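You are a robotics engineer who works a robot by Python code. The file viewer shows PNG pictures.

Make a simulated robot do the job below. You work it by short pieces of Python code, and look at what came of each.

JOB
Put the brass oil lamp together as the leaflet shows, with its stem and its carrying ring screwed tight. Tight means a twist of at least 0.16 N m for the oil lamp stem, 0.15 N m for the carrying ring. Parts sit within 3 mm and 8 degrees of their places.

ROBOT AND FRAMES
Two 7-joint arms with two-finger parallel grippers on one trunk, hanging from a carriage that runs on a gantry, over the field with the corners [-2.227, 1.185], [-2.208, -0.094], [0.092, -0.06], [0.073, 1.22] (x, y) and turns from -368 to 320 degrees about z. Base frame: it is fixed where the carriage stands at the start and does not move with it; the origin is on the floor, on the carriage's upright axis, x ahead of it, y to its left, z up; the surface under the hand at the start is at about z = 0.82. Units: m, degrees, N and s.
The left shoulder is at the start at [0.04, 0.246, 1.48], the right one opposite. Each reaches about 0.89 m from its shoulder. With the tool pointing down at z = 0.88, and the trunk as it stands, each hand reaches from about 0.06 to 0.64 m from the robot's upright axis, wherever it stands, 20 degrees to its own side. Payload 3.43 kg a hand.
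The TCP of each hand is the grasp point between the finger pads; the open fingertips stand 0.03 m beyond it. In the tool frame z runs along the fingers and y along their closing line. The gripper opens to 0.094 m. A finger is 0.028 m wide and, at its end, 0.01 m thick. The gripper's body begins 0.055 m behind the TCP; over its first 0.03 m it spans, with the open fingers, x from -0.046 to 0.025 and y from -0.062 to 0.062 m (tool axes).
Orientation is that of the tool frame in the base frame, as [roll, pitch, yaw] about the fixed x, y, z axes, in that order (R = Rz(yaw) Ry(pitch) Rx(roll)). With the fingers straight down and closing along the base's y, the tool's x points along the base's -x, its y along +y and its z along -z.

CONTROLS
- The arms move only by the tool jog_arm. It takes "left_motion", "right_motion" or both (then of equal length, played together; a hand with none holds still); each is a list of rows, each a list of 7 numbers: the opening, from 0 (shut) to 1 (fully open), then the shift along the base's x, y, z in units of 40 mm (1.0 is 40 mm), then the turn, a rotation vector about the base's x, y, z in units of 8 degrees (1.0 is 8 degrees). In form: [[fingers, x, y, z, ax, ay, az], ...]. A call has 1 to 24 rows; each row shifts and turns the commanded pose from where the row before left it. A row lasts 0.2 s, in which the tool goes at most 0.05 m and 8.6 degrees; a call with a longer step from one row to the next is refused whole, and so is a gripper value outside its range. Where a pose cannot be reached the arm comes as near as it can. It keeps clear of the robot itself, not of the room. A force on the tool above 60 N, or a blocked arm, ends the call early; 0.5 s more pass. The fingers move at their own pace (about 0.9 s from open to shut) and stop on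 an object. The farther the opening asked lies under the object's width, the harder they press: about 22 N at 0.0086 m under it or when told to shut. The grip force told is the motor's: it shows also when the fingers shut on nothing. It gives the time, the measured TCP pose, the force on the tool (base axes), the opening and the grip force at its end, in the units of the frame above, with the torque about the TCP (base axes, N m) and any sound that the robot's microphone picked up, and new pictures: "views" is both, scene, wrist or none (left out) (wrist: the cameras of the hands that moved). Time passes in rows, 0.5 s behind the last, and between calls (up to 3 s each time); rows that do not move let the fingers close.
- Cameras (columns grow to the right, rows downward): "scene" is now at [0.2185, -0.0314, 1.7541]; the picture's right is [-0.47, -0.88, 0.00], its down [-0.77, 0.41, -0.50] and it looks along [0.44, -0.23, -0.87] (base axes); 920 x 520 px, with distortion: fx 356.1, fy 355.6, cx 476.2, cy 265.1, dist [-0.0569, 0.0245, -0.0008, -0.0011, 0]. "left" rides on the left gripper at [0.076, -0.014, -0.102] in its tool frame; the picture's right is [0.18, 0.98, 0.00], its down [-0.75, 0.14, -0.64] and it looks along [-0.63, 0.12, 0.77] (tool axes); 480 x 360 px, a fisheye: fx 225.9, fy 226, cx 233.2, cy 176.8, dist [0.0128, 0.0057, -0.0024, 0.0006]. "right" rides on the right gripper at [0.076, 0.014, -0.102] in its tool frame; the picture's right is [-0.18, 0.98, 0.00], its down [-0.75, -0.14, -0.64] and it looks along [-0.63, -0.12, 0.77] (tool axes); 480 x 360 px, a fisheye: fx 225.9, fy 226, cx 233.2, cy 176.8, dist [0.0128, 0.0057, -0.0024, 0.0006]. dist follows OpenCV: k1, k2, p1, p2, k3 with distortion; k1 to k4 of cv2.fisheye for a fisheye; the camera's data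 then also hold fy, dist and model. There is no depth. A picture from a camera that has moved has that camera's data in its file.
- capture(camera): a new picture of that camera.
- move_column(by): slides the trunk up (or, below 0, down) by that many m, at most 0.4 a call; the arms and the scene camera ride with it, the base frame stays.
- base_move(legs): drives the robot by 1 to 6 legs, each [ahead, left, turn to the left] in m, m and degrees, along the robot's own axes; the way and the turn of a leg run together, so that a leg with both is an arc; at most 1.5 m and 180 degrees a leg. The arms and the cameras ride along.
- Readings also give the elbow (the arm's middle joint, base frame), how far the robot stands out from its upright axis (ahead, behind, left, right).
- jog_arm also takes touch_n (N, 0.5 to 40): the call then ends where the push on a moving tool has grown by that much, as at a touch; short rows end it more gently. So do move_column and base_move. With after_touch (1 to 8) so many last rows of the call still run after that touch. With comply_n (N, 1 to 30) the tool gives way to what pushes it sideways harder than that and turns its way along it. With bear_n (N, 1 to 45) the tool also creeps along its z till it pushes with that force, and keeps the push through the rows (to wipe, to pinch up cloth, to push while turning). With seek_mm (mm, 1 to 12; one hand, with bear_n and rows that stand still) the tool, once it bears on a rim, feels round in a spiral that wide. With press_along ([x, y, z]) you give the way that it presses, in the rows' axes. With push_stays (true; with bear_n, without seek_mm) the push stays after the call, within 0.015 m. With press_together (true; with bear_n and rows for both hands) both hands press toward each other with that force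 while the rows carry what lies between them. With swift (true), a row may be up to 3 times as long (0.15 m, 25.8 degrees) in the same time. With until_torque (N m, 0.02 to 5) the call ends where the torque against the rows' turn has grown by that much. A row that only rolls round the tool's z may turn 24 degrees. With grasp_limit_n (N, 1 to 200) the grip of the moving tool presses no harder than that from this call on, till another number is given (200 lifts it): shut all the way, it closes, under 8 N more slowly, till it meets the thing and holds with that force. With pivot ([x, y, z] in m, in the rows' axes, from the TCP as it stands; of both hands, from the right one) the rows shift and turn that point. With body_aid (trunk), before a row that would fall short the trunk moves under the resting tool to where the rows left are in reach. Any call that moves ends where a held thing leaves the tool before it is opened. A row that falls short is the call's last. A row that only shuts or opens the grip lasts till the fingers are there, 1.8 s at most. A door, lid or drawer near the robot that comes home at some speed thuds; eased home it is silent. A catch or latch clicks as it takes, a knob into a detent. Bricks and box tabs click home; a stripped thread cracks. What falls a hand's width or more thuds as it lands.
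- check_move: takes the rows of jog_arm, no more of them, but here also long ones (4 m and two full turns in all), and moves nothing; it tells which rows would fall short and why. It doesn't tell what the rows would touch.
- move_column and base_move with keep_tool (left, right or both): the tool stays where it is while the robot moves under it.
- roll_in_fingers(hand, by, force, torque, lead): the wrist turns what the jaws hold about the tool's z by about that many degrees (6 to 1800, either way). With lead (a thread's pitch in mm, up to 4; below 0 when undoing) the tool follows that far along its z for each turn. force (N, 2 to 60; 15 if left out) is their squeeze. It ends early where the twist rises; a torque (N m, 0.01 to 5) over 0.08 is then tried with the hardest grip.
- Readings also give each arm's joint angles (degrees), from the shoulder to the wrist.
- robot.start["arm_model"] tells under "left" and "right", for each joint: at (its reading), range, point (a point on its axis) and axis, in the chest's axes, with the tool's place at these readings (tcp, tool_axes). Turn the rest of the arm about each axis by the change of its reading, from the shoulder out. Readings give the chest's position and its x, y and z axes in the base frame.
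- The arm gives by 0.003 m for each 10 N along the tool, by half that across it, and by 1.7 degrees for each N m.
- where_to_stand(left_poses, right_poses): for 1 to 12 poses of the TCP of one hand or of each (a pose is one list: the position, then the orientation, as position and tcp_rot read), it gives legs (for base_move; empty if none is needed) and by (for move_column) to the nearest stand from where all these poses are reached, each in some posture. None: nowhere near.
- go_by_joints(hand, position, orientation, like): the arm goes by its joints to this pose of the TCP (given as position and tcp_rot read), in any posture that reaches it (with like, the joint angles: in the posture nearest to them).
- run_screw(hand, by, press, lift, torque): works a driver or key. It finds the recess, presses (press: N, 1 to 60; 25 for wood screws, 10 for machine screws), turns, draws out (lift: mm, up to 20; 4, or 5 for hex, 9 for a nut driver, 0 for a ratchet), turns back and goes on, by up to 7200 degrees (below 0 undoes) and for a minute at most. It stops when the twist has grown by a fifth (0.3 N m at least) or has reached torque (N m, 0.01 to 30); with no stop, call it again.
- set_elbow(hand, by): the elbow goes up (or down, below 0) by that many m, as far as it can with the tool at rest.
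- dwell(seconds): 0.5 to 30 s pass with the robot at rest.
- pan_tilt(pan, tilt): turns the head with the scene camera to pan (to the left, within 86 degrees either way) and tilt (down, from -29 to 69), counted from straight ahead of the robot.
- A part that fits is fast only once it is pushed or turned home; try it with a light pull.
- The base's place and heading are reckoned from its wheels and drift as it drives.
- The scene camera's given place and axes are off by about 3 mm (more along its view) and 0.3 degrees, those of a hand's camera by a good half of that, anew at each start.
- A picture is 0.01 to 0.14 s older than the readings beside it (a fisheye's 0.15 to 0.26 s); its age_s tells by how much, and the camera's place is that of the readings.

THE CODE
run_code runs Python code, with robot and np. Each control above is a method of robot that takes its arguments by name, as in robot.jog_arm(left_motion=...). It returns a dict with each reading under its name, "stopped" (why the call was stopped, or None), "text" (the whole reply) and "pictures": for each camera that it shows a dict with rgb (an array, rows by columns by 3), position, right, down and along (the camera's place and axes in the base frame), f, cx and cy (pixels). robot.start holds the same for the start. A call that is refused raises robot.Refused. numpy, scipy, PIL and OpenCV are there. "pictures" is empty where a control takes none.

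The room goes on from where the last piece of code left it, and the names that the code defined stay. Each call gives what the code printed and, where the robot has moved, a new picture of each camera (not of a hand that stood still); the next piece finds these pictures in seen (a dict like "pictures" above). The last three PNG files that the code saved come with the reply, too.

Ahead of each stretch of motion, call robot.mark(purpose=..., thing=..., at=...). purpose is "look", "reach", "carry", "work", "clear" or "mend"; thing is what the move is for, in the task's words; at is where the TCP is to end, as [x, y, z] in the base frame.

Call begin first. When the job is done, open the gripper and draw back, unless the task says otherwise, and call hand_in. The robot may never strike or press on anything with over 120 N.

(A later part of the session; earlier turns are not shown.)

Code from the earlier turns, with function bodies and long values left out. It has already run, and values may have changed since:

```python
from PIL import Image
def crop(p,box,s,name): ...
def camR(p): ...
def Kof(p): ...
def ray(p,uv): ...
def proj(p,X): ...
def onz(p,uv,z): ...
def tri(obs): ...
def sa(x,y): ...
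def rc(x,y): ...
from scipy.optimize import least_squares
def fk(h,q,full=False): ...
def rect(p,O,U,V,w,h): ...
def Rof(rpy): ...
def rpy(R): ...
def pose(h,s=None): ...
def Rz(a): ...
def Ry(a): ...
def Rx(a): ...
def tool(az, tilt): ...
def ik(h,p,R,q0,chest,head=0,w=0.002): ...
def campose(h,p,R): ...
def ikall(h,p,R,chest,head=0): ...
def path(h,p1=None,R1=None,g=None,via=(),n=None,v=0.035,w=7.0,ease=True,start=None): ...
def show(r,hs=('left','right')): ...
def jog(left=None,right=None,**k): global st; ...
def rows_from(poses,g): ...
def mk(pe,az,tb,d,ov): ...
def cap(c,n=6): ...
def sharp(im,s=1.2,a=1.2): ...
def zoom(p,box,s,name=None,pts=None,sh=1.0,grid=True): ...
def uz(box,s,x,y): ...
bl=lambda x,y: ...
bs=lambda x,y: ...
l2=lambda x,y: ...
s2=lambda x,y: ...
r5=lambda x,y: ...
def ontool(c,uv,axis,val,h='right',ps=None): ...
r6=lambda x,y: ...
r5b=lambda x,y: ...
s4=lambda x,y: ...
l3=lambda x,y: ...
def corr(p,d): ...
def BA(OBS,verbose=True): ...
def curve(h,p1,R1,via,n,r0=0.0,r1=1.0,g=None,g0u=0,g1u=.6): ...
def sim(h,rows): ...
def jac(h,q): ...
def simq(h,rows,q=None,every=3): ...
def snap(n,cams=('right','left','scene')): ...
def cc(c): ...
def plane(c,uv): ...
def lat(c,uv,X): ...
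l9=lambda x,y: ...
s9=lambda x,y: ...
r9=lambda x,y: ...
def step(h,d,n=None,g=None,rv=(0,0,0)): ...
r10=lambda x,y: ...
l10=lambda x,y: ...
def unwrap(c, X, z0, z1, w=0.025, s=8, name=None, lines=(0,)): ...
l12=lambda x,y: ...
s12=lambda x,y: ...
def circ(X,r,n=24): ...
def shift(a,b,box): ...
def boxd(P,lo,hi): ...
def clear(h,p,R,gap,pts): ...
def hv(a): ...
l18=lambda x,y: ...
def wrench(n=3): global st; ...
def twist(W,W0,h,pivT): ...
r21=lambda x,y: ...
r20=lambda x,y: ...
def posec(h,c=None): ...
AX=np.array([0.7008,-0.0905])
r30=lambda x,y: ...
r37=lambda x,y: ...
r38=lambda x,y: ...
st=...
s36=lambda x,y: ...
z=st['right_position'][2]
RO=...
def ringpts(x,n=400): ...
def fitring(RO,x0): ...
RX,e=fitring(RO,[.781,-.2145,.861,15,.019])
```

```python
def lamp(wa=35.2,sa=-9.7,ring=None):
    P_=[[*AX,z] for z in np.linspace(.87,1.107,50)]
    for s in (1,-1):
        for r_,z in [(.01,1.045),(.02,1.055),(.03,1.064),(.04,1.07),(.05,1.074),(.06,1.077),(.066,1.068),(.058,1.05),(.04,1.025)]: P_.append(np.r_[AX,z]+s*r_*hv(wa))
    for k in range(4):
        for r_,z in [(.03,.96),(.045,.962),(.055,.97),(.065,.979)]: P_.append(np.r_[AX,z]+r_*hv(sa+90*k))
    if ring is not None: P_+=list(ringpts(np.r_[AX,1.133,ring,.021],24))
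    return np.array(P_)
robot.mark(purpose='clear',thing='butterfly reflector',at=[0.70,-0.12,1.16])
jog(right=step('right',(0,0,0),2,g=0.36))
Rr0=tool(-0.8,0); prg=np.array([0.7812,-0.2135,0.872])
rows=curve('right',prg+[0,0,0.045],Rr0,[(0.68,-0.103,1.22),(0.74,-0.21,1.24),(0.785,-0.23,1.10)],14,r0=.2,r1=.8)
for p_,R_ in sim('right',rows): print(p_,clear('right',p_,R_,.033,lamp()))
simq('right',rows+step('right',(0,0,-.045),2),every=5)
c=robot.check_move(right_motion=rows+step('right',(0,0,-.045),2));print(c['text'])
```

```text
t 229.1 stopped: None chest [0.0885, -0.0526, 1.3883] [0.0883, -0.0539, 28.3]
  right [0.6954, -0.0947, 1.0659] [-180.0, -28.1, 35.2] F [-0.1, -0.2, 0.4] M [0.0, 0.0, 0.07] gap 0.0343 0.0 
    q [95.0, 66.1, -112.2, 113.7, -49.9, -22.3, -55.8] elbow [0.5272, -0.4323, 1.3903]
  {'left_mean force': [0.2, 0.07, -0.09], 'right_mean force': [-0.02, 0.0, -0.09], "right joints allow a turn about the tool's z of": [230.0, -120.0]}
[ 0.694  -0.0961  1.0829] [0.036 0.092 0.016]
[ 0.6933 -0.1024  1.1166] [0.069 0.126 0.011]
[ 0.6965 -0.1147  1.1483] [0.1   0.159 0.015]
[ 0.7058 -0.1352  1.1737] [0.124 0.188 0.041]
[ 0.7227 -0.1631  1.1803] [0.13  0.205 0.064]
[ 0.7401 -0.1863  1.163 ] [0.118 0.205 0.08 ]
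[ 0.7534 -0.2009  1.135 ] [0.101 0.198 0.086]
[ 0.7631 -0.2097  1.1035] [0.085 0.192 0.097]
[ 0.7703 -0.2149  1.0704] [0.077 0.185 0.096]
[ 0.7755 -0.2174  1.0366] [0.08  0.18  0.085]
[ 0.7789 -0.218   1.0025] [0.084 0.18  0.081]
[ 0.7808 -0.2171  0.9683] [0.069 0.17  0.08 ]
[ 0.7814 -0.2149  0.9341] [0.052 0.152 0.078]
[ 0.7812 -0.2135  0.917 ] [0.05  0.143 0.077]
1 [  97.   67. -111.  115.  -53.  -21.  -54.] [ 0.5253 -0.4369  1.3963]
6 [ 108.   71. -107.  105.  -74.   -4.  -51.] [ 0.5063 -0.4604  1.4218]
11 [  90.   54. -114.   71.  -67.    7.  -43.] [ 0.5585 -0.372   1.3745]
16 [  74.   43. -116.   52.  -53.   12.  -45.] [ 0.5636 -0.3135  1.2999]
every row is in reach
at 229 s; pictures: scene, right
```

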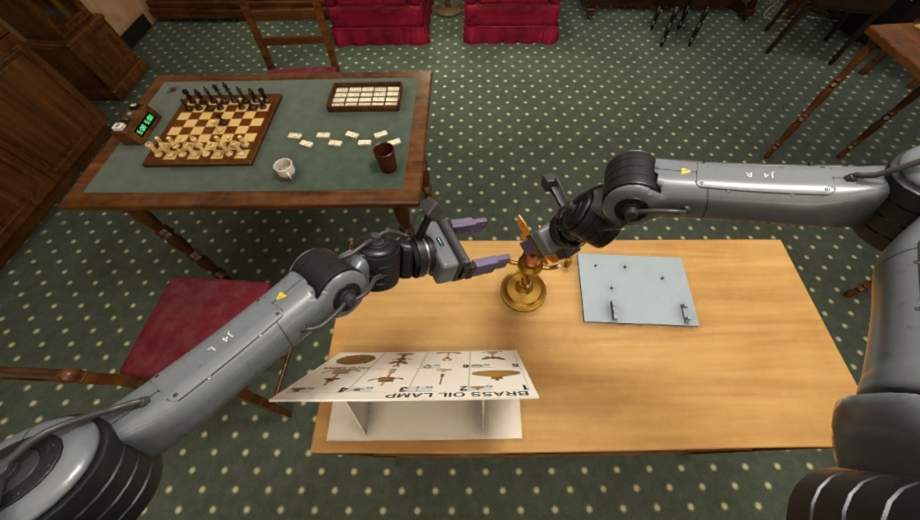

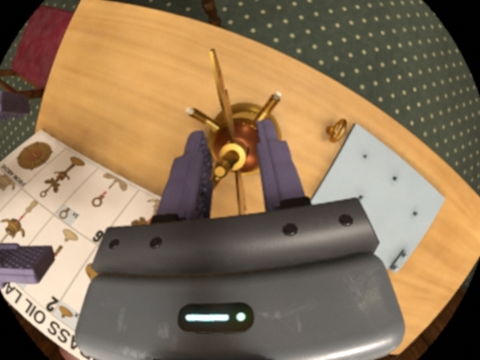

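```python
def minclear(h,rows,gap,pts):
    fine=[[r[0]]+[x/5 for x in r[1:]] for r in rows for _ in range(5)]
    return np.min([clear(h,p_,R_,gap,pts) for p_,R_ in sim(h,fine)],0)
rows=curve('right',prg+[0,0,0.045],Rr0,[(0.688,-0.098,1.17),(0.685,-0.092,1.24),(0.76,-0.25,1.20),(0.785,-0.225,1.08)],14,r0=.22,r1=.8)
m=minclear('right',rows,.034,lamp()); c=robot.check_move(right_motion=rows);print(m,c['text'])
if 'every row' in c['text'] and m.min()>0.012:
    robot.mark(purpose='reach',thing='carrying ring',at=list(map(float,prg)))
    jog(right=rows); snap(47)
    zoom(cc(R47),(180,70,280,170),9,'a.png',pts=ringpts(RX,40))
    unwrap(L47,AX,.95,1.115,w=.075,s=6,name='b.png',lines=(0,));
```

```text
[0.023 0.079 0.012] every row is in reach
at 229 s; pictures: scene
```

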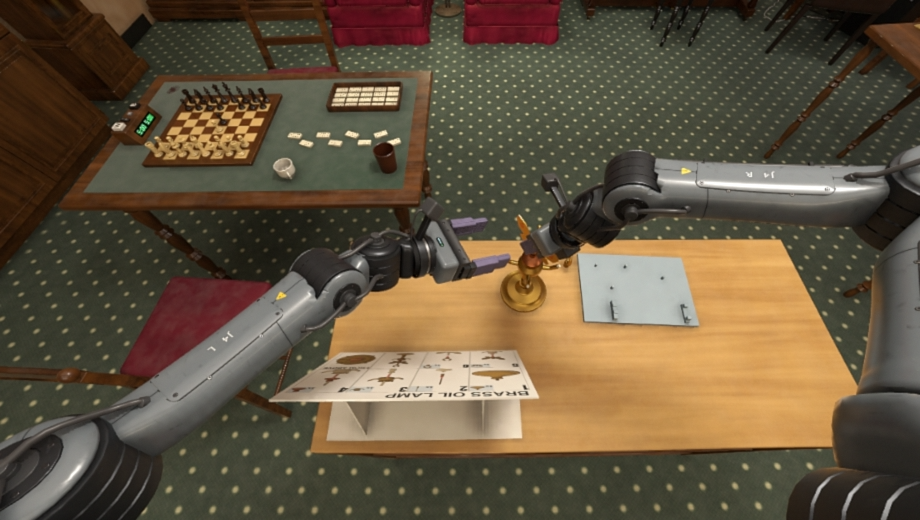

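```python
rows=curve('right',prg+[0,0,0.045],Rr0,[(0.688,-0.098,1.20),(0.682,-0.088,1.24),(0.76,-0.25,1.20),(0.785,-0.225,1.08)],14,r0=.22,r1=.8)
m=minclear('right',rows,.034,lamp()); c=robot.check_move(right_motion=rows);print(m,c['text'])
if 'every row' in c['text'] and m.min()>0.0125:
    robot.mark(purpose='reach',thing='carrying ring',at=list(map(float,prg)))
    jog(right=rows); snap(47)
    zoom(cc(R47),(180,70,280,170),9,'a.png',pts=ringpts(RX,40))
    unwrap(L47,AX,.95,1.115,w=.075,s=6,name='b.png',lines=(0,));
```

```text
[0.023 0.079 0.015] every row is in reach
t 232.4 stopped: None chest [0.0879, -0.053, 1.3903] [0.0883, -0.0539, 28.3]
  right [0.7784, -0.2127, 0.9163] [179.6, -0.1, -0.5] F [-0.3, 0.5, 0.6] M [0.03, 0.01, 0.01] gap 0.0343 0.1 
    q [78.1, 47.4, -113.3, 59.7, -58.0, 8.1, -44.5] elbow [0.5654, -0.3344, 1.3279]
  {"right joints allow a turn about the tool's z of": [240.0, -140.0]}
L47 picture right = [-0.92 -0.4 ]
at 232 s; pictures: scene, right, a.png, b.png
```

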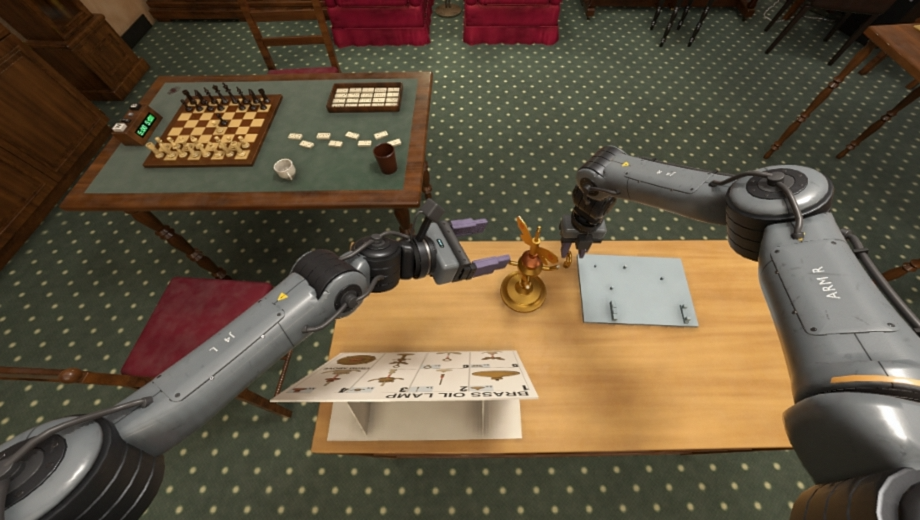

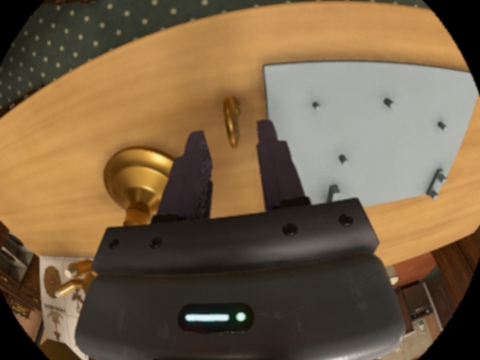

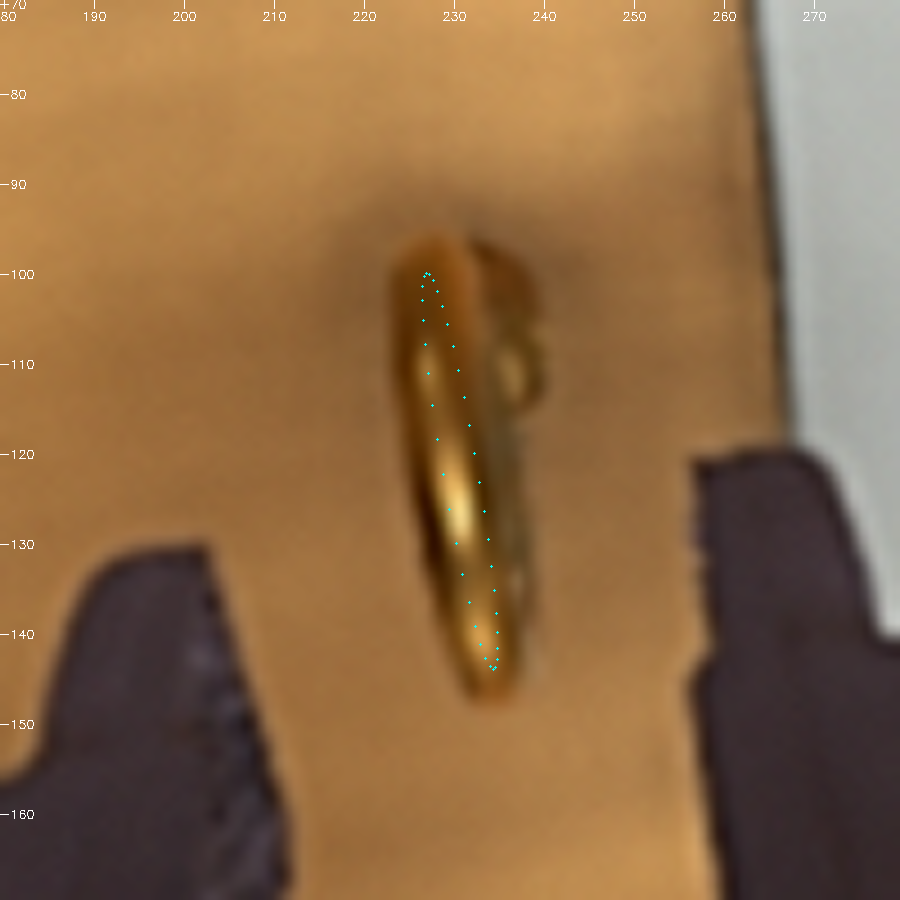

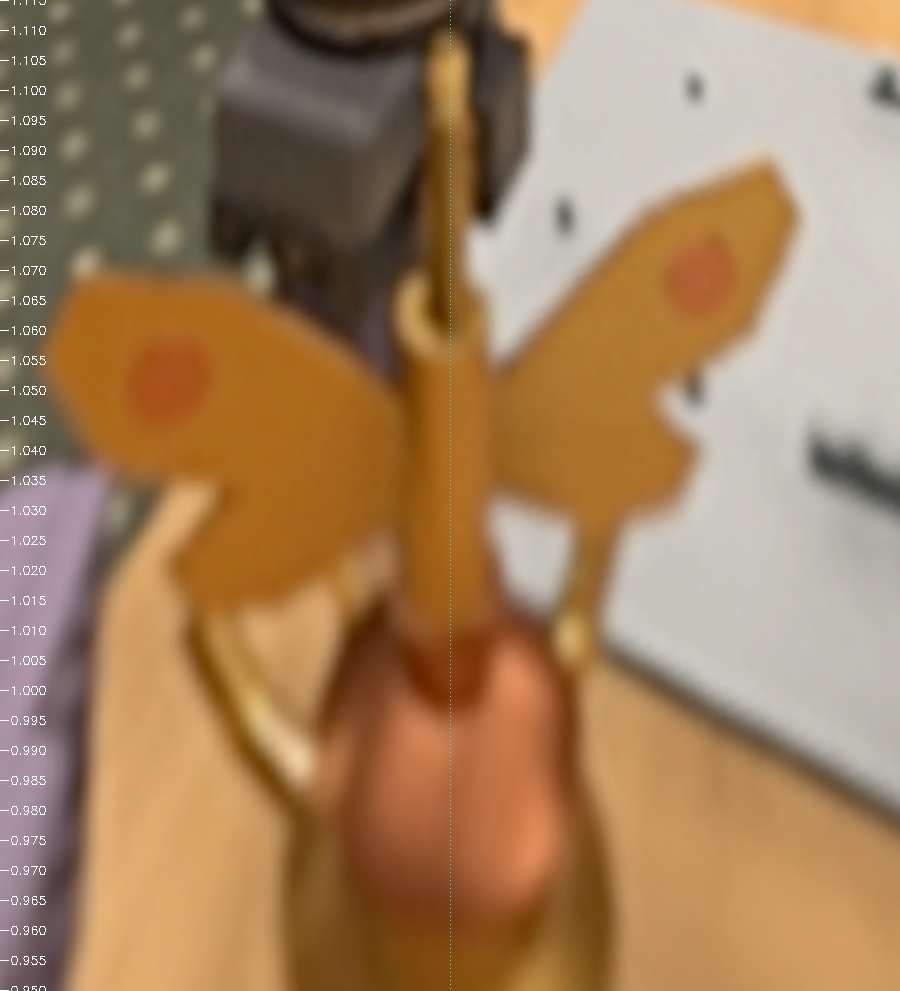

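```python
def intool(c,h='right'):
    p,R=posec(h,c); k=cc(c); o=dict(k); o['position']=R.T@(k['position']-p)+OFF[h]
    for a in ('right','down','along'): o[a]=R.T@k[a]
    return o
ids=[k for k,v in globals().items() if isinstance(v,dict) and k[0]=='R' and 'pr' in v and v.get('id')==k]
D=np.array([globals()[k]['pr'][1].T@(posec('right',globals()[k])[0]-globals()[k]['pr'][0]) for k in ids]); OFF={'right':D.mean(0)}; print(D.mean(0),D.std(0))
CR=intool(R47); I=(np.zeros(3),np.eye(3))
for xy in [(207,543),(289,840),(692,459)]: print(ontool(CR,uz((180,70),9,*xy),2,.03,ps=I))
def pbest(c):
    p,R=posec('right',c); return .5*(p-R@OFF['right'])+.5*c['pr'][0],R
p,R=pbest(R47); print(p,posec('right',R47)[0]-R@OFF['right'])
tgt=np.array([0.7813,-0.2136,0.872]); d=tgt-(posec('right',R47)[0]-R@OFF['right']); print(d)
jog(right=step('right',[d[0]*.7,d[1]*.7,d[2]],5,g=0.24)); snap(48,('right',))
zoom(CR|{'rgb':R48['rgb']},(185,105,275,205),9,'a.png',pts=list(ringpts(np.r_[0,0,st['right_position'][2]-.8585,0,.0176],40)));
p,R=posec('right',R48); print(R.T@(tgt-p)+OFF['right'])
```

```text
[-0.0006 -0.0004 -0.0011] [0.0011 0.0008 0.0009]
[ 0.0129 -0.0183  0.03  ]
[-0.0153 -0.0189  0.03  ]
[0.013  0.0182 0.03  ]
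[ 0.7786 -0.2134  0.9155] [ 0.7787 -0.2141  0.9147]
[ 0.0026  0.0005 -0.0427]
t 233.7 stopped: None chest [0.0878, -0.0527, 1.3903] [0.0883, -0.0539, 28.3]
  right [0.7828, -0.2125, 0.8729] [179.6, -0.1, -0.5] F [-0.7, -0.3, 0.1] M [0.03, -0.01, 0.0] gap 0.0224 0.1 
    q [72.7, 42.6, -113.9, 50.8, -53.9, 10.7, -46.4] elbow [0.5603, -0.311, 1.2993]
  {"right joints allow a turn about the tool's z of": [250.0, -140.0]}
[-0.001  -0.0002  0.0022]
at 234 s; pictures: scene, right, a.png
```

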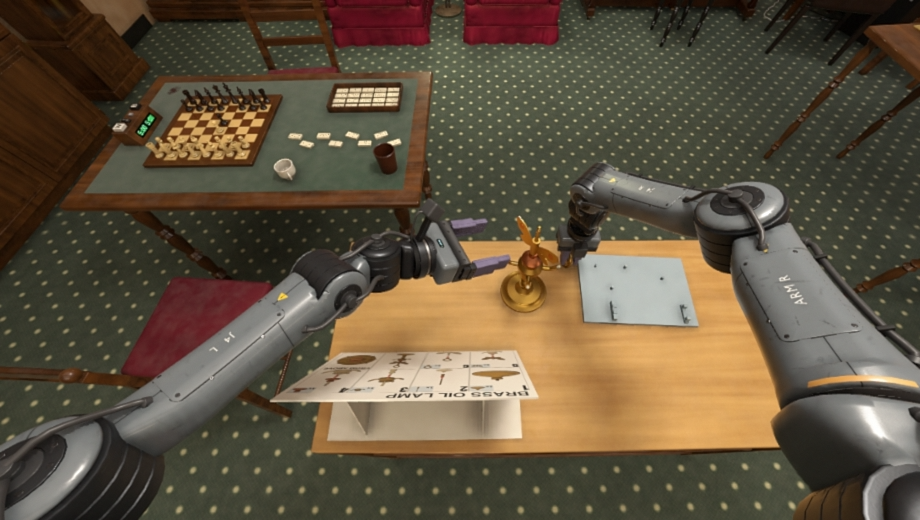

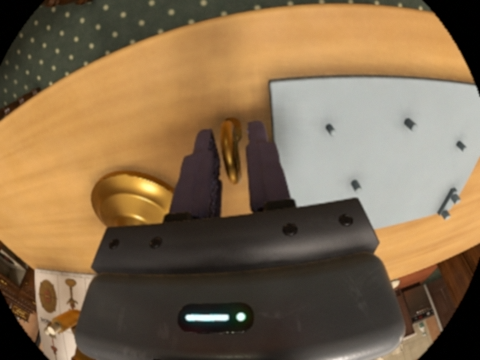

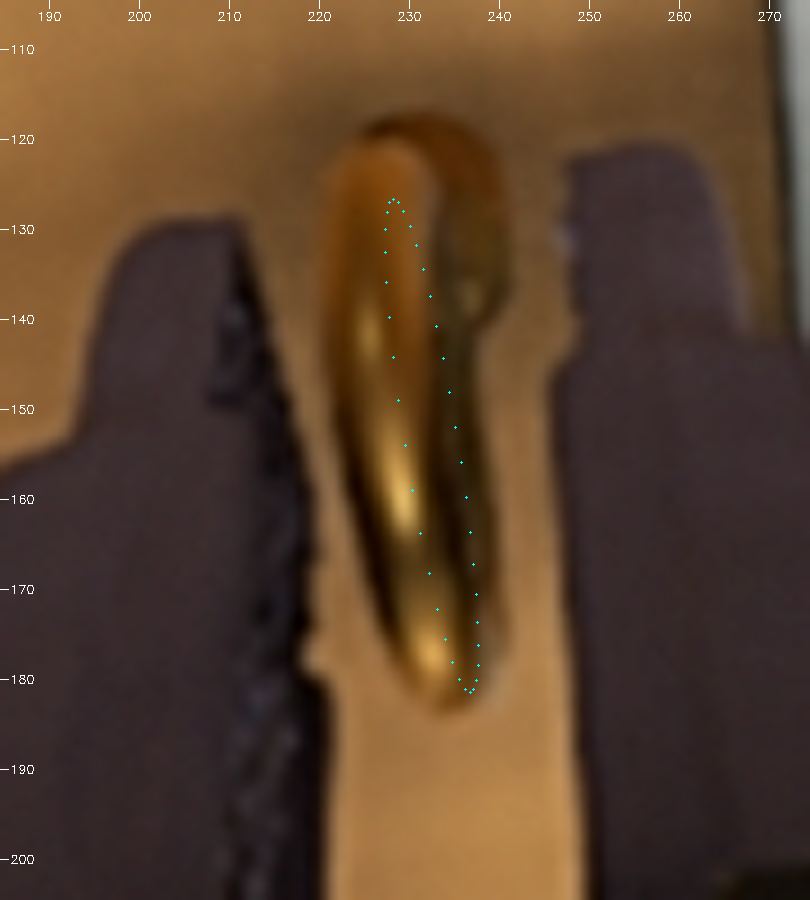

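```python
jog(right=step('right',(0.0005,0.001,-0.001),1,g=0.17)+step('right',(0,0,0),1,g=0.12)+step('right',(0,0,0),2,g=0)); snap(49,('right',))
zoom(CR|{'rgb':R49['rgb']},(195,105,265,205),9,'a.png',pts=list(ringpts(np.r_[0,0,.0135,0,.0176],40)));
```

```text
t 235.0 stopped: None chest [0.0879, -0.0529, 1.3903] [0.0883, -0.0539, 28.3]
  right [0.783, -0.2114, 0.8733] [179.7, 0.0, -0.8] F [1.1, 0.1, 0.6] M [-0.03, 0.0, -0.02] gap 0.0111 22.5 
    q [72.7, 42.2, -113.8, 50.3, -54.0, 10.8, -46.1] elbow [0.5611, -0.3105, 1.2971]
  {'left_mean force': [0.0, -0.03, 0.07], 'right_mean force': [0.06, 0.14, -0.04], "right joints allow a turn about the tool's z of": [250.0, -140.0]}
at 235 s; pictures: scene, right, a.png
```

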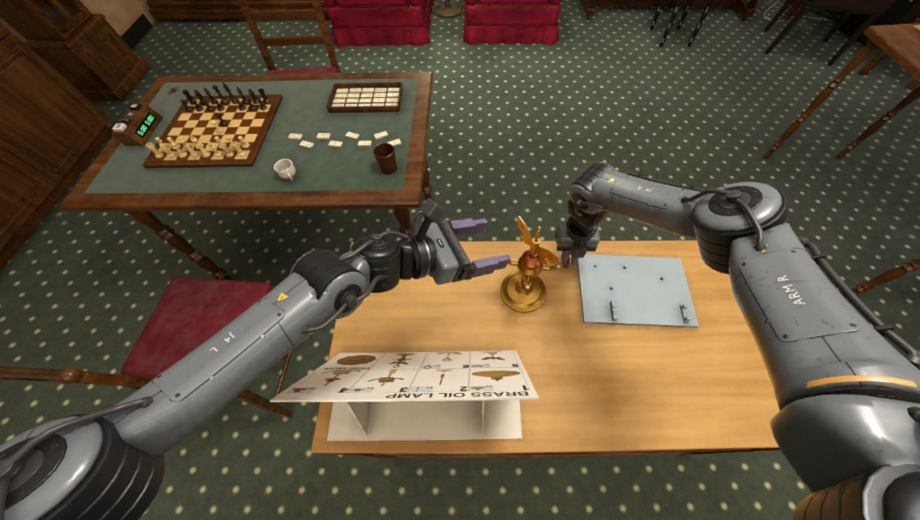

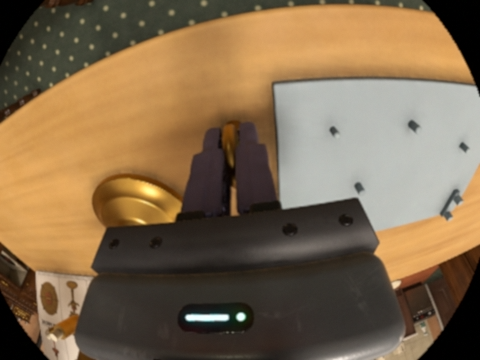

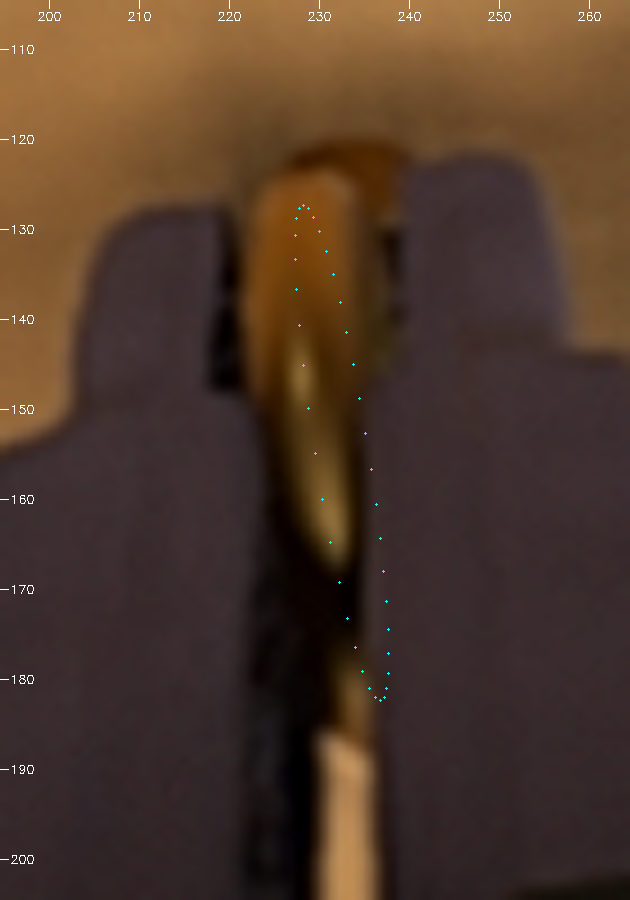

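```python
st=robot.dwell(seconds=0.7); show(st,['right']); snap(50,('right','scene'))
Image.fromarray(np.hstack([zoom({'rgb':(255*(x['rgb']/255.)**.6).astype(np.uint8)},(200,110,260,200),9) for x in (R48,R49,R50)])).save('a.png')
unwrap(R31,RX[:3],.817,.8845,w=.03,s=12,lines=(0,-5.5,5.5),name='b.png');
```

```text
t 235.7 stopped: None chest [0.0879, -0.0529, 1.3903] [0.0883, -0.0539, 28.3]
  right [0.783, -0.2114, 0.8733] [179.7, 0.0, -0.9] F [0.4, -1.3, 0.2] M [-0.01, -0.01, 0.05] gap 0.0111 22.0 
    q [72.7, 42.2, -113.8, 50.3, -54.0, 10.8, -46.1] elbow [0.5611, -0.3105, 1.2971]
  {'left_mean force': [0.17, 0.01, -0.01], 'right_mean force': [0.12, 0.05, -0.34]}
R31 picture right = [ 0.82 -0.57]
at 236 s; pictures: scene, a.png, b.png
```

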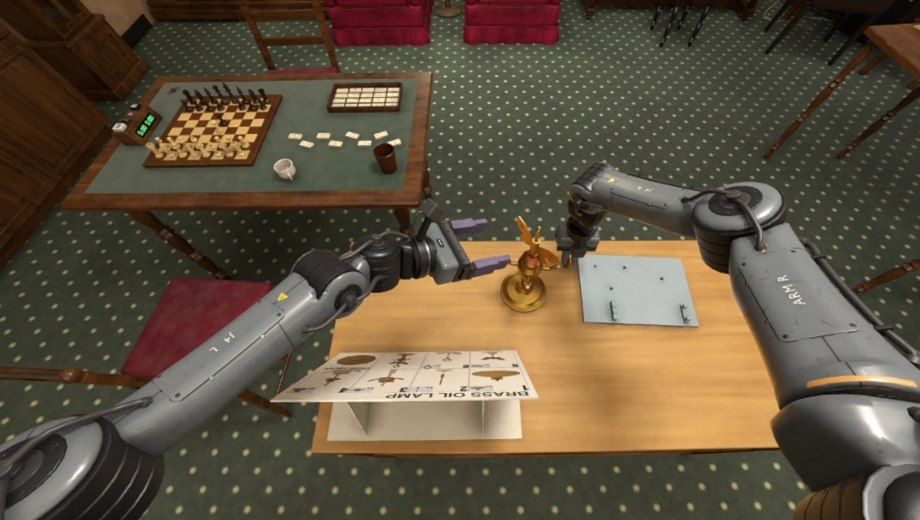

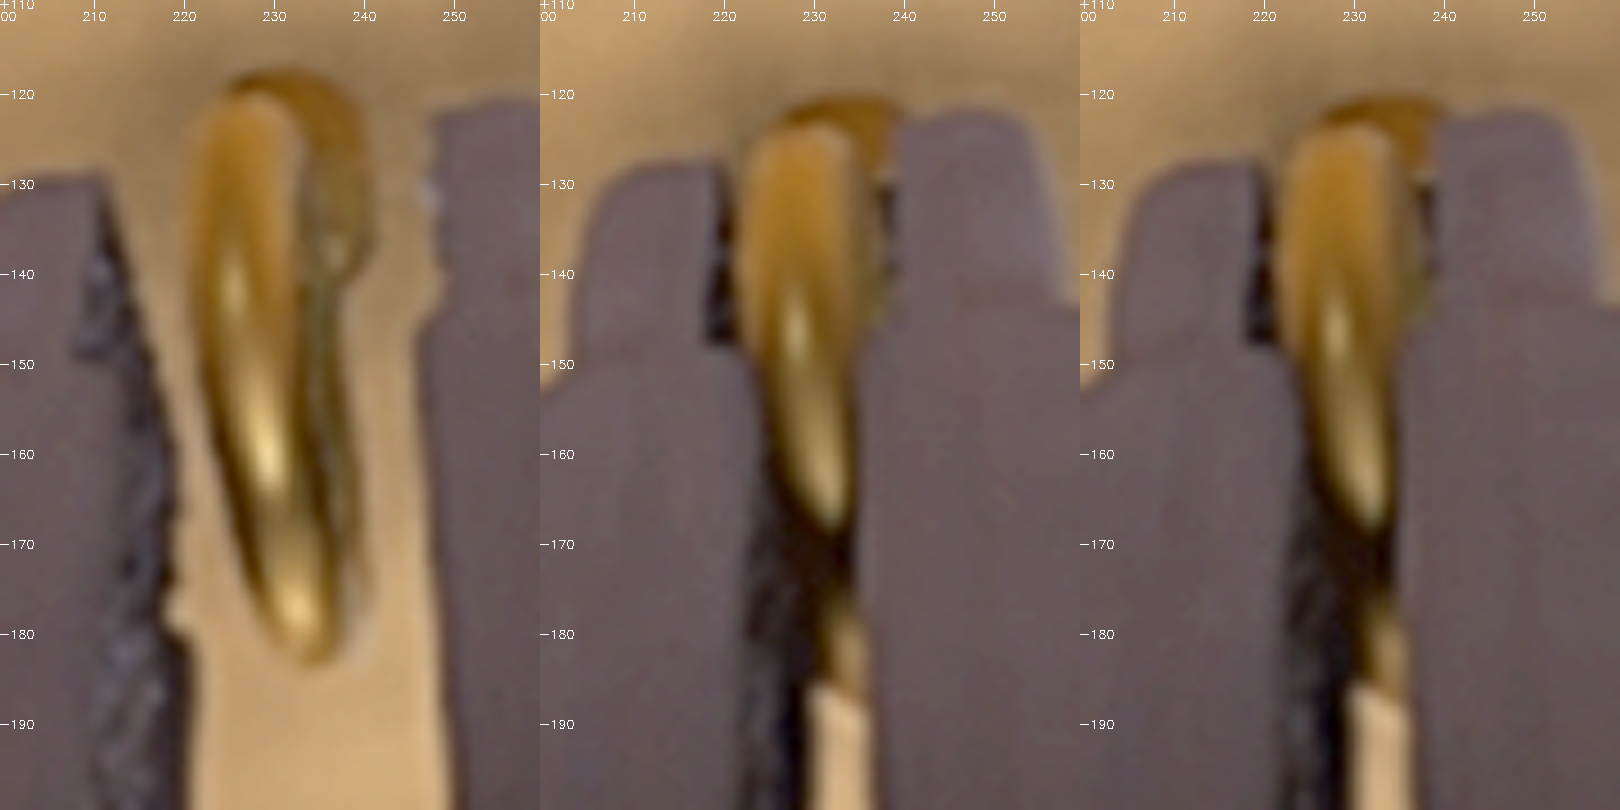

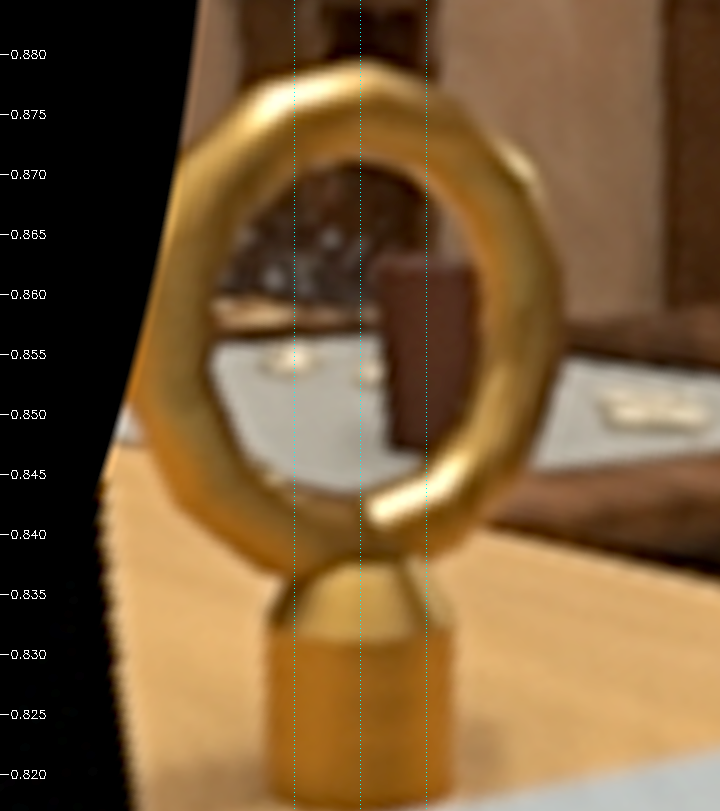

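```python
robot.mark(purpose='mend',thing='carrying ring',at=[0.782,-0.2125,0.875])
jog(right=step('right',(0,0,0),2,g=0.17)+step('right',(0,0,0.003),2,g=0.17)+step('right',(0,0,0),2,g=0)); snap(51,('right',))
Image.fromarray(np.hstack([zoom({'rgb':(255*(x['rgb']/255.)**.6).astype(np.uint8)},(200,110,260,200),9) for x in (R50,R51)])).save('a.png')
```

```text
t 238.1 stopped: None chest [0.0879, -0.0529, 1.3903] [0.0883, -0.0539, 28.3]
  right [0.7829, -0.2125, 0.876] [179.6, -0.1, -0.9] F [-0.3, 1.3, 0.8] M [-0.01, 0.01, -0.01] gap 0.0107 22.2 
    q [73.0, 42.6, -113.7, 50.9, -54.3, 10.6, -46.1] elbow [0.5646, -0.312, 1.299]
  {'left_mean force': [0.59, 0.24, 0.06], 'right_mean force': [-0.09, -0.15, -0.1], "right joints allow a turn about the tool's z of": [250.0, -140.0]}
at 238 s; pictures: scene, right, a.png
```

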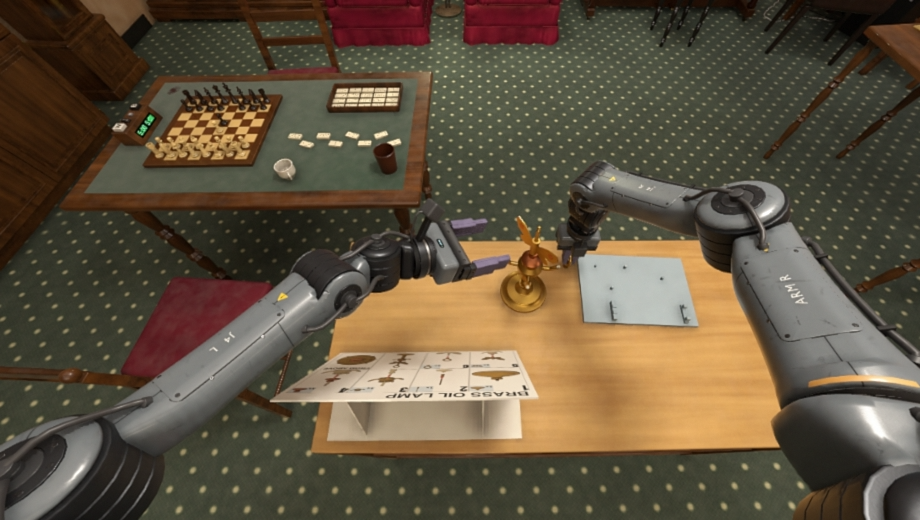

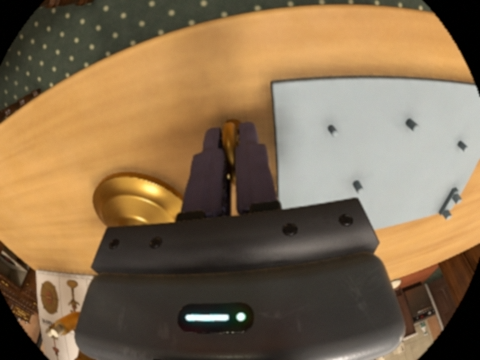

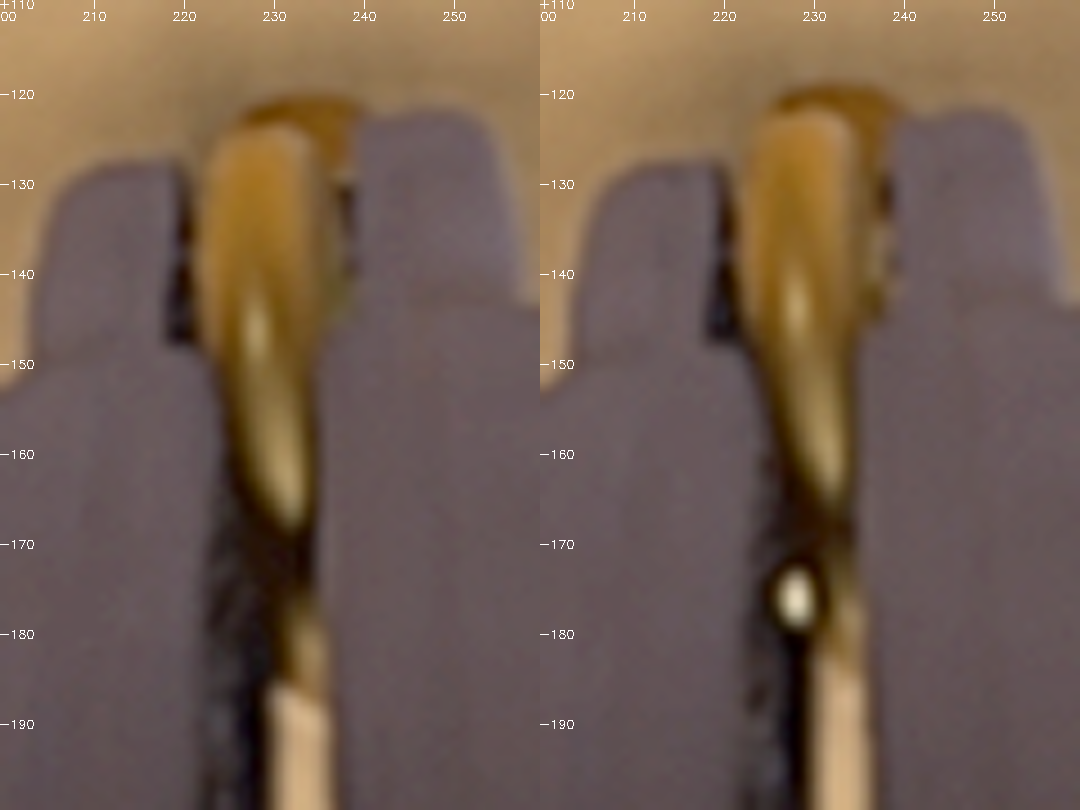

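```python
pr,Rcur=pose('right'); Rr1=Rz(36)@Rcur
pov=np.r_[AX+[0.0003,0.0],1.181]
rows=curve('right',pov,Rr1,[pr+[0,0,0.2],(0.785,-0.225,1.22),pov+[0.005,-0.008,0.05]],15,r0=.35,r1=.9)+step('right',(0,0,-0.013),4)
fine=[[r[0]]+[x/5 for x in r[1:]] for r in rows for _ in range(5)]
print(min(np.linalg.norm(lamp()-(p_-[0,0,.054]),axis=1).min() for p_,R_ in sim('right',fine)[:70]))
m=minclear('right',rows,.011,lamp()); c=robot.check_move(right_motion=rows);print(m,c['text']); simq('right',rows,every=6)
if 'every row' in c['text'] and m.min()>0.02:
    robot.mark(purpose='carry',thing='carrying ring',at=[0.701,-0.0905,1.155])
    jog(right=rows); snap(52)
    Image.fromarray(np.hstack([unwrap(x,AX,1.075,1.145,w=.02,s=11,lines=(0,-7.5,7.5)) for x in (R52,L52,S52)])).save('a.png')
```

```text
0.03390286672866886
[0.048 0.131 0.031] every row is in reach
1 [  75.   44. -113.   54.  -56.   10.  -46.] [ 0.5637 -0.3201  1.3098]
7 [  96.   55. -110.   75.  -76.    7.  -48.] [ 0.5562 -0.3765  1.4036]
13 [ 110.   51. -106.   89.  -90.   12.  -59.] [ 0.5557 -0.3554  1.4637]
19 [ 106.   49. -106.   92.  -86.   10.  -54.] [ 0.5631 -0.341   1.4499]
t 242.2 stopped: None chest [0.0871, -0.0528, 1.3888] [0.0883, -0.0539, 28.3]
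  right [0.7014, -0.0911, 1.1683] [179.8, 0.0, 35.3] F [-0.4, 0.4, 0.5] M [0.02, 0.02, 0.03] gap 0.0107 22.2 
    q [120.1, 44.2, -127.7, 95.0, -72.6, 19.4, -50.0] elbow [0.552, -0.3278, 1.5049]
  {"right joints allow a turn about the tool's z of": [220.0, -120.0]}
R52 picture right = [-0.41  0.91]
L52 picture right = [-0.92 -0.4 ]
S52 picture right = [-0.27 -0.96]
at 242 s; pictures: scene, right, a.png
```

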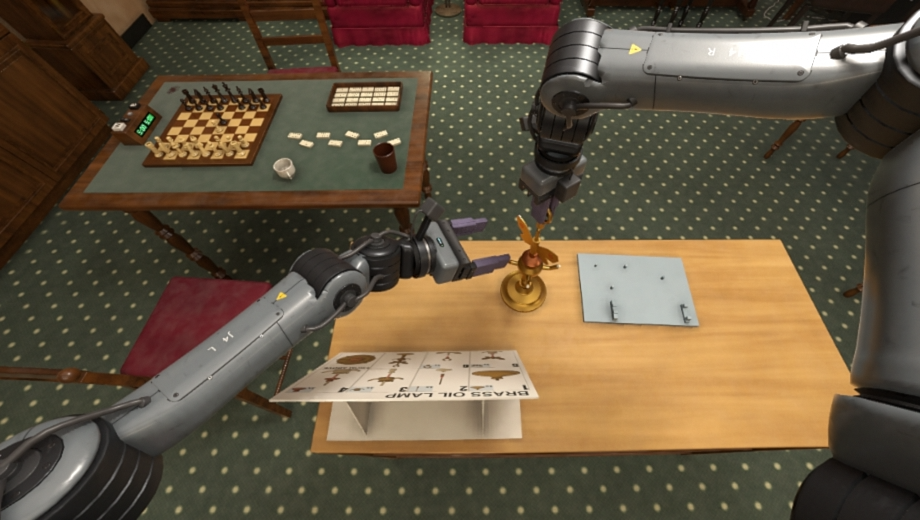

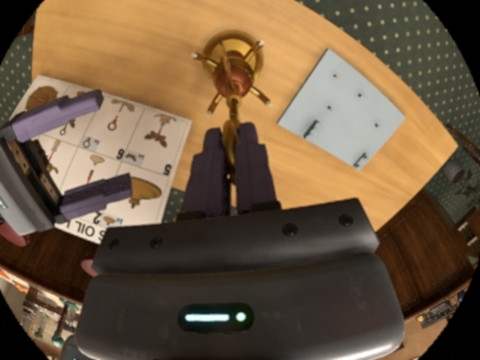

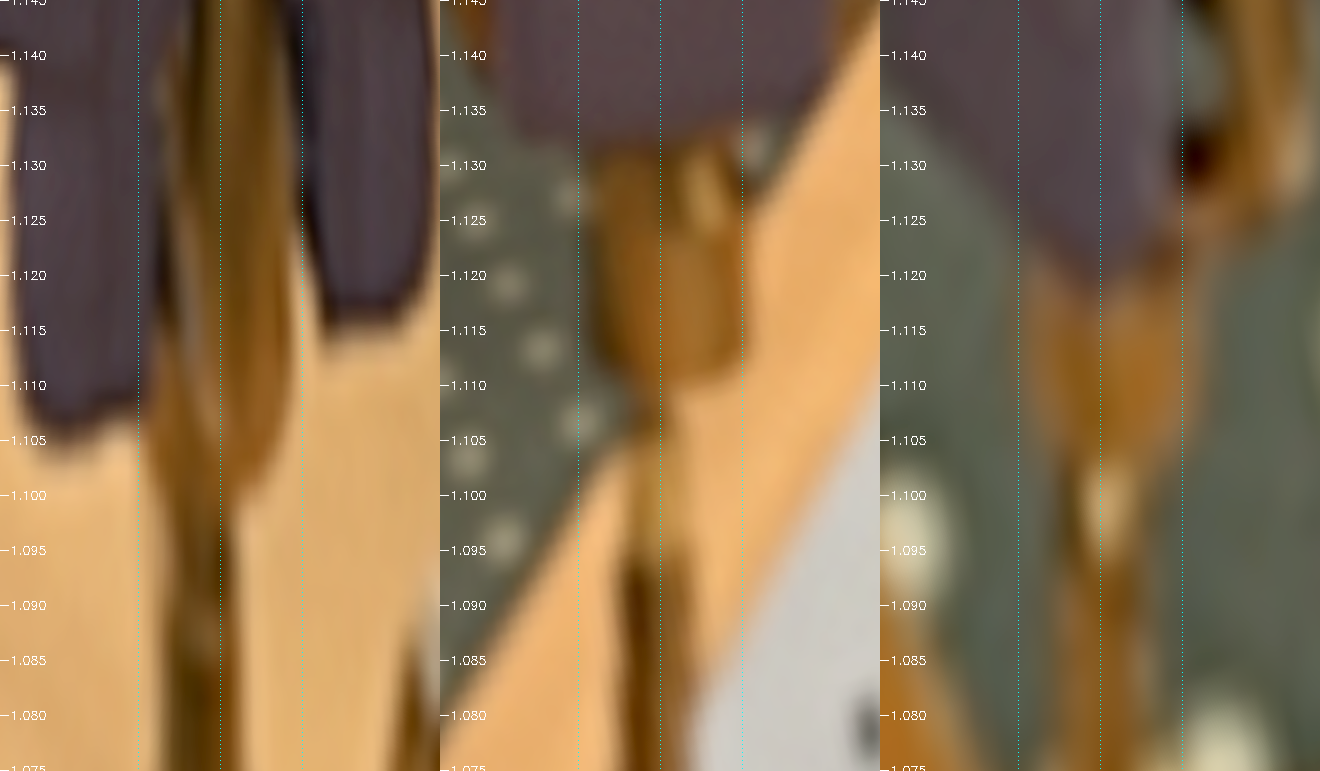

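```python
jog(right=step('right',(0.0008,0.0003,-0.005),4),touch_n=2.5); snap(53)
Image.fromarray(np.hstack([unwrap(x,AX,1.075,1.14,w=.02,s=11,lines=(0,-7.5,7.5)) for x in (R53,L53,S53)])).save('a.png')
```

```text
t 243.5 stopped: None chest [0.0871, -0.0529, 1.3888] [0.0883, -0.0539, 28.3]
  right [0.7032, -0.0899, 1.1637] [179.8, 0.0, 35.3] F [0.4, 0.3, -1.0] M [-0.01, 0.0, -0.02] gap 0.0107 21.9 
    q [119.4, 44.1, -127.7, 94.6, -72.1, 19.0, -50.0] elbow [0.5518, -0.3279, 1.4996]
  {"right joints allow a turn about the tool's z of": [220.0, -120.0]}
R53 picture right = [-0.42  0.91]
L53 picture right = [-0.92 -0.4 ]
S53 picture right = [-0.27 -0.96]
at 244 s; pictures: scene, right, a.png
```

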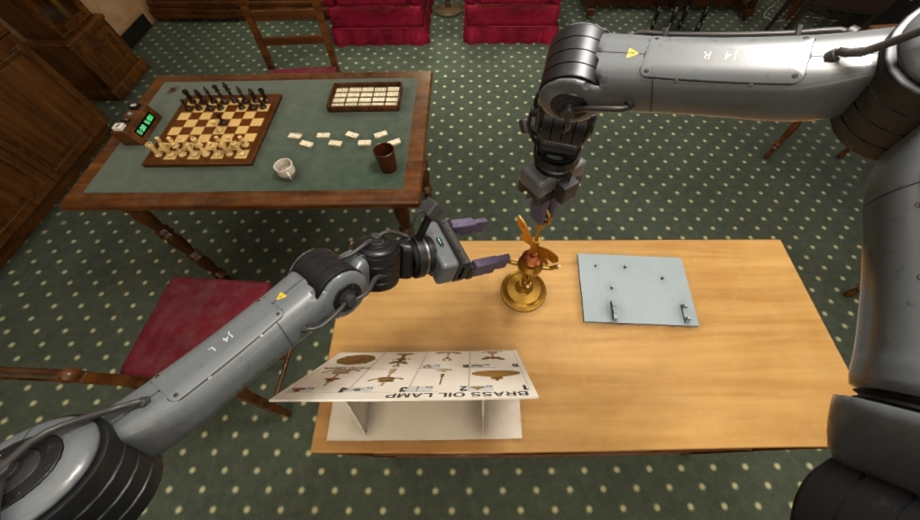

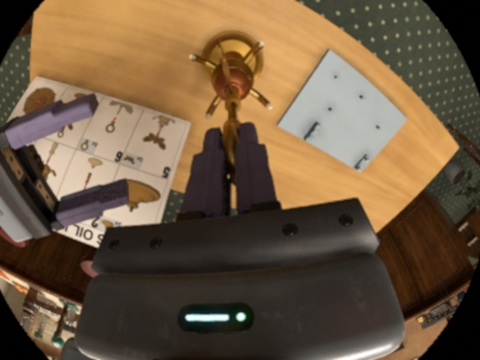

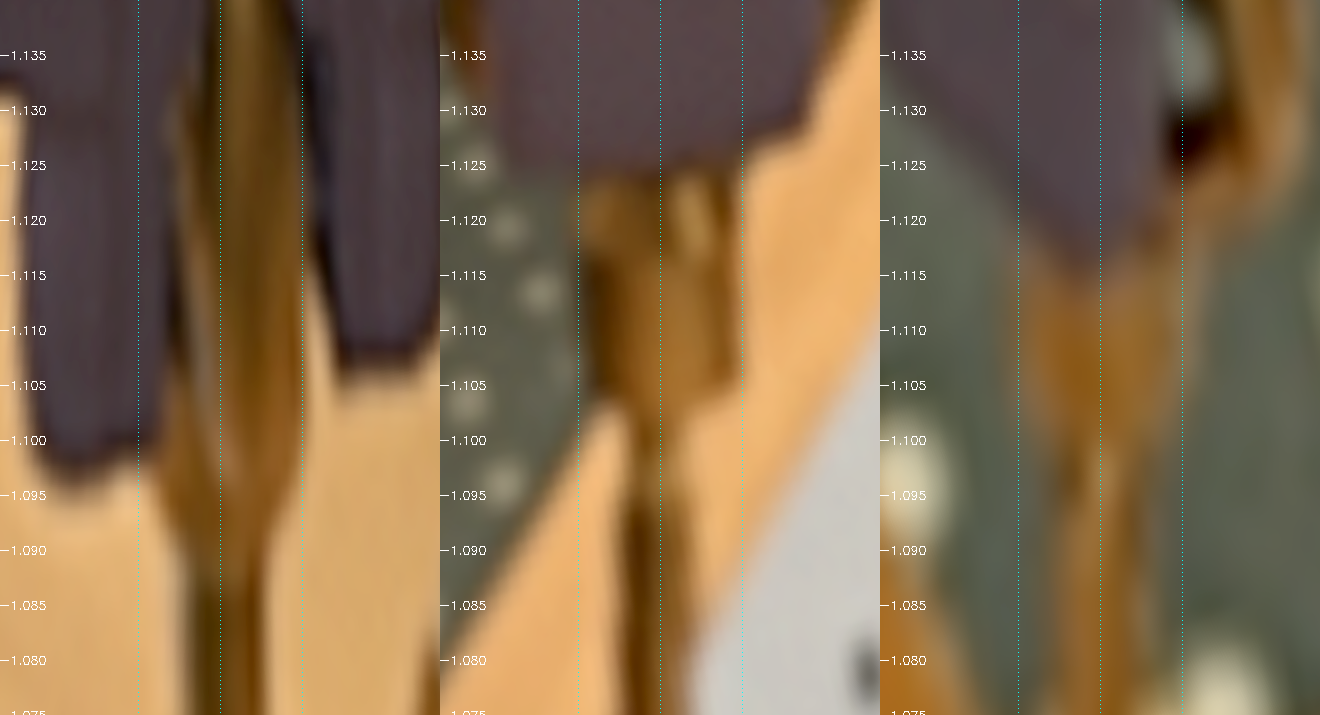

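```python
W0=wrench(2)
jog(right=step('right',(0.0002,0,-0.013),13),touch_n=3); snap(54)
Image.fromarray(np.hstack([unwrap(x,AX,1.075,1.14,w=.02,s=11,lines=(0,-7.5,7.5)) for x in (R54,L54,S54)])).save('a.png')
```

```text
t 247.0 stopped: stopped in row 10 (right hand): the force on the tool changed by as much as was asked; the commanded pose now lies on the row's line, as far along as the tool got chest [0.0872, -0.0528, 1.3888] [0.0883, -0.0539, 28.3]
  right [0.7039, -0.0882, 1.1565] [179.8, 0.0, 35.3] F [0.0, 0.0, 1.0] M [0.04, -0.02, 0.0] gap 0.0106 22.0 
    q [118.6, 44.1, -127.7, 94.7, -71.6, 18.5, -49.9] elbow [0.5538, -0.3275, 1.4963]
  {"right joints allow a turn about the tool's z of": [220.0, -120.0], 'stopped in row 10 (right hand)': "the force on the tool changed by as much as was asked; the commanded pose now lies on the row's line, as far along as the tool got"}
R54 picture right = [-0.42  0.91]
L54 picture right = [-0.92 -0.4 ]
S54 picture right = [-0.27 -0.96]
at 247 s; pictures: scene, right, a.png
```

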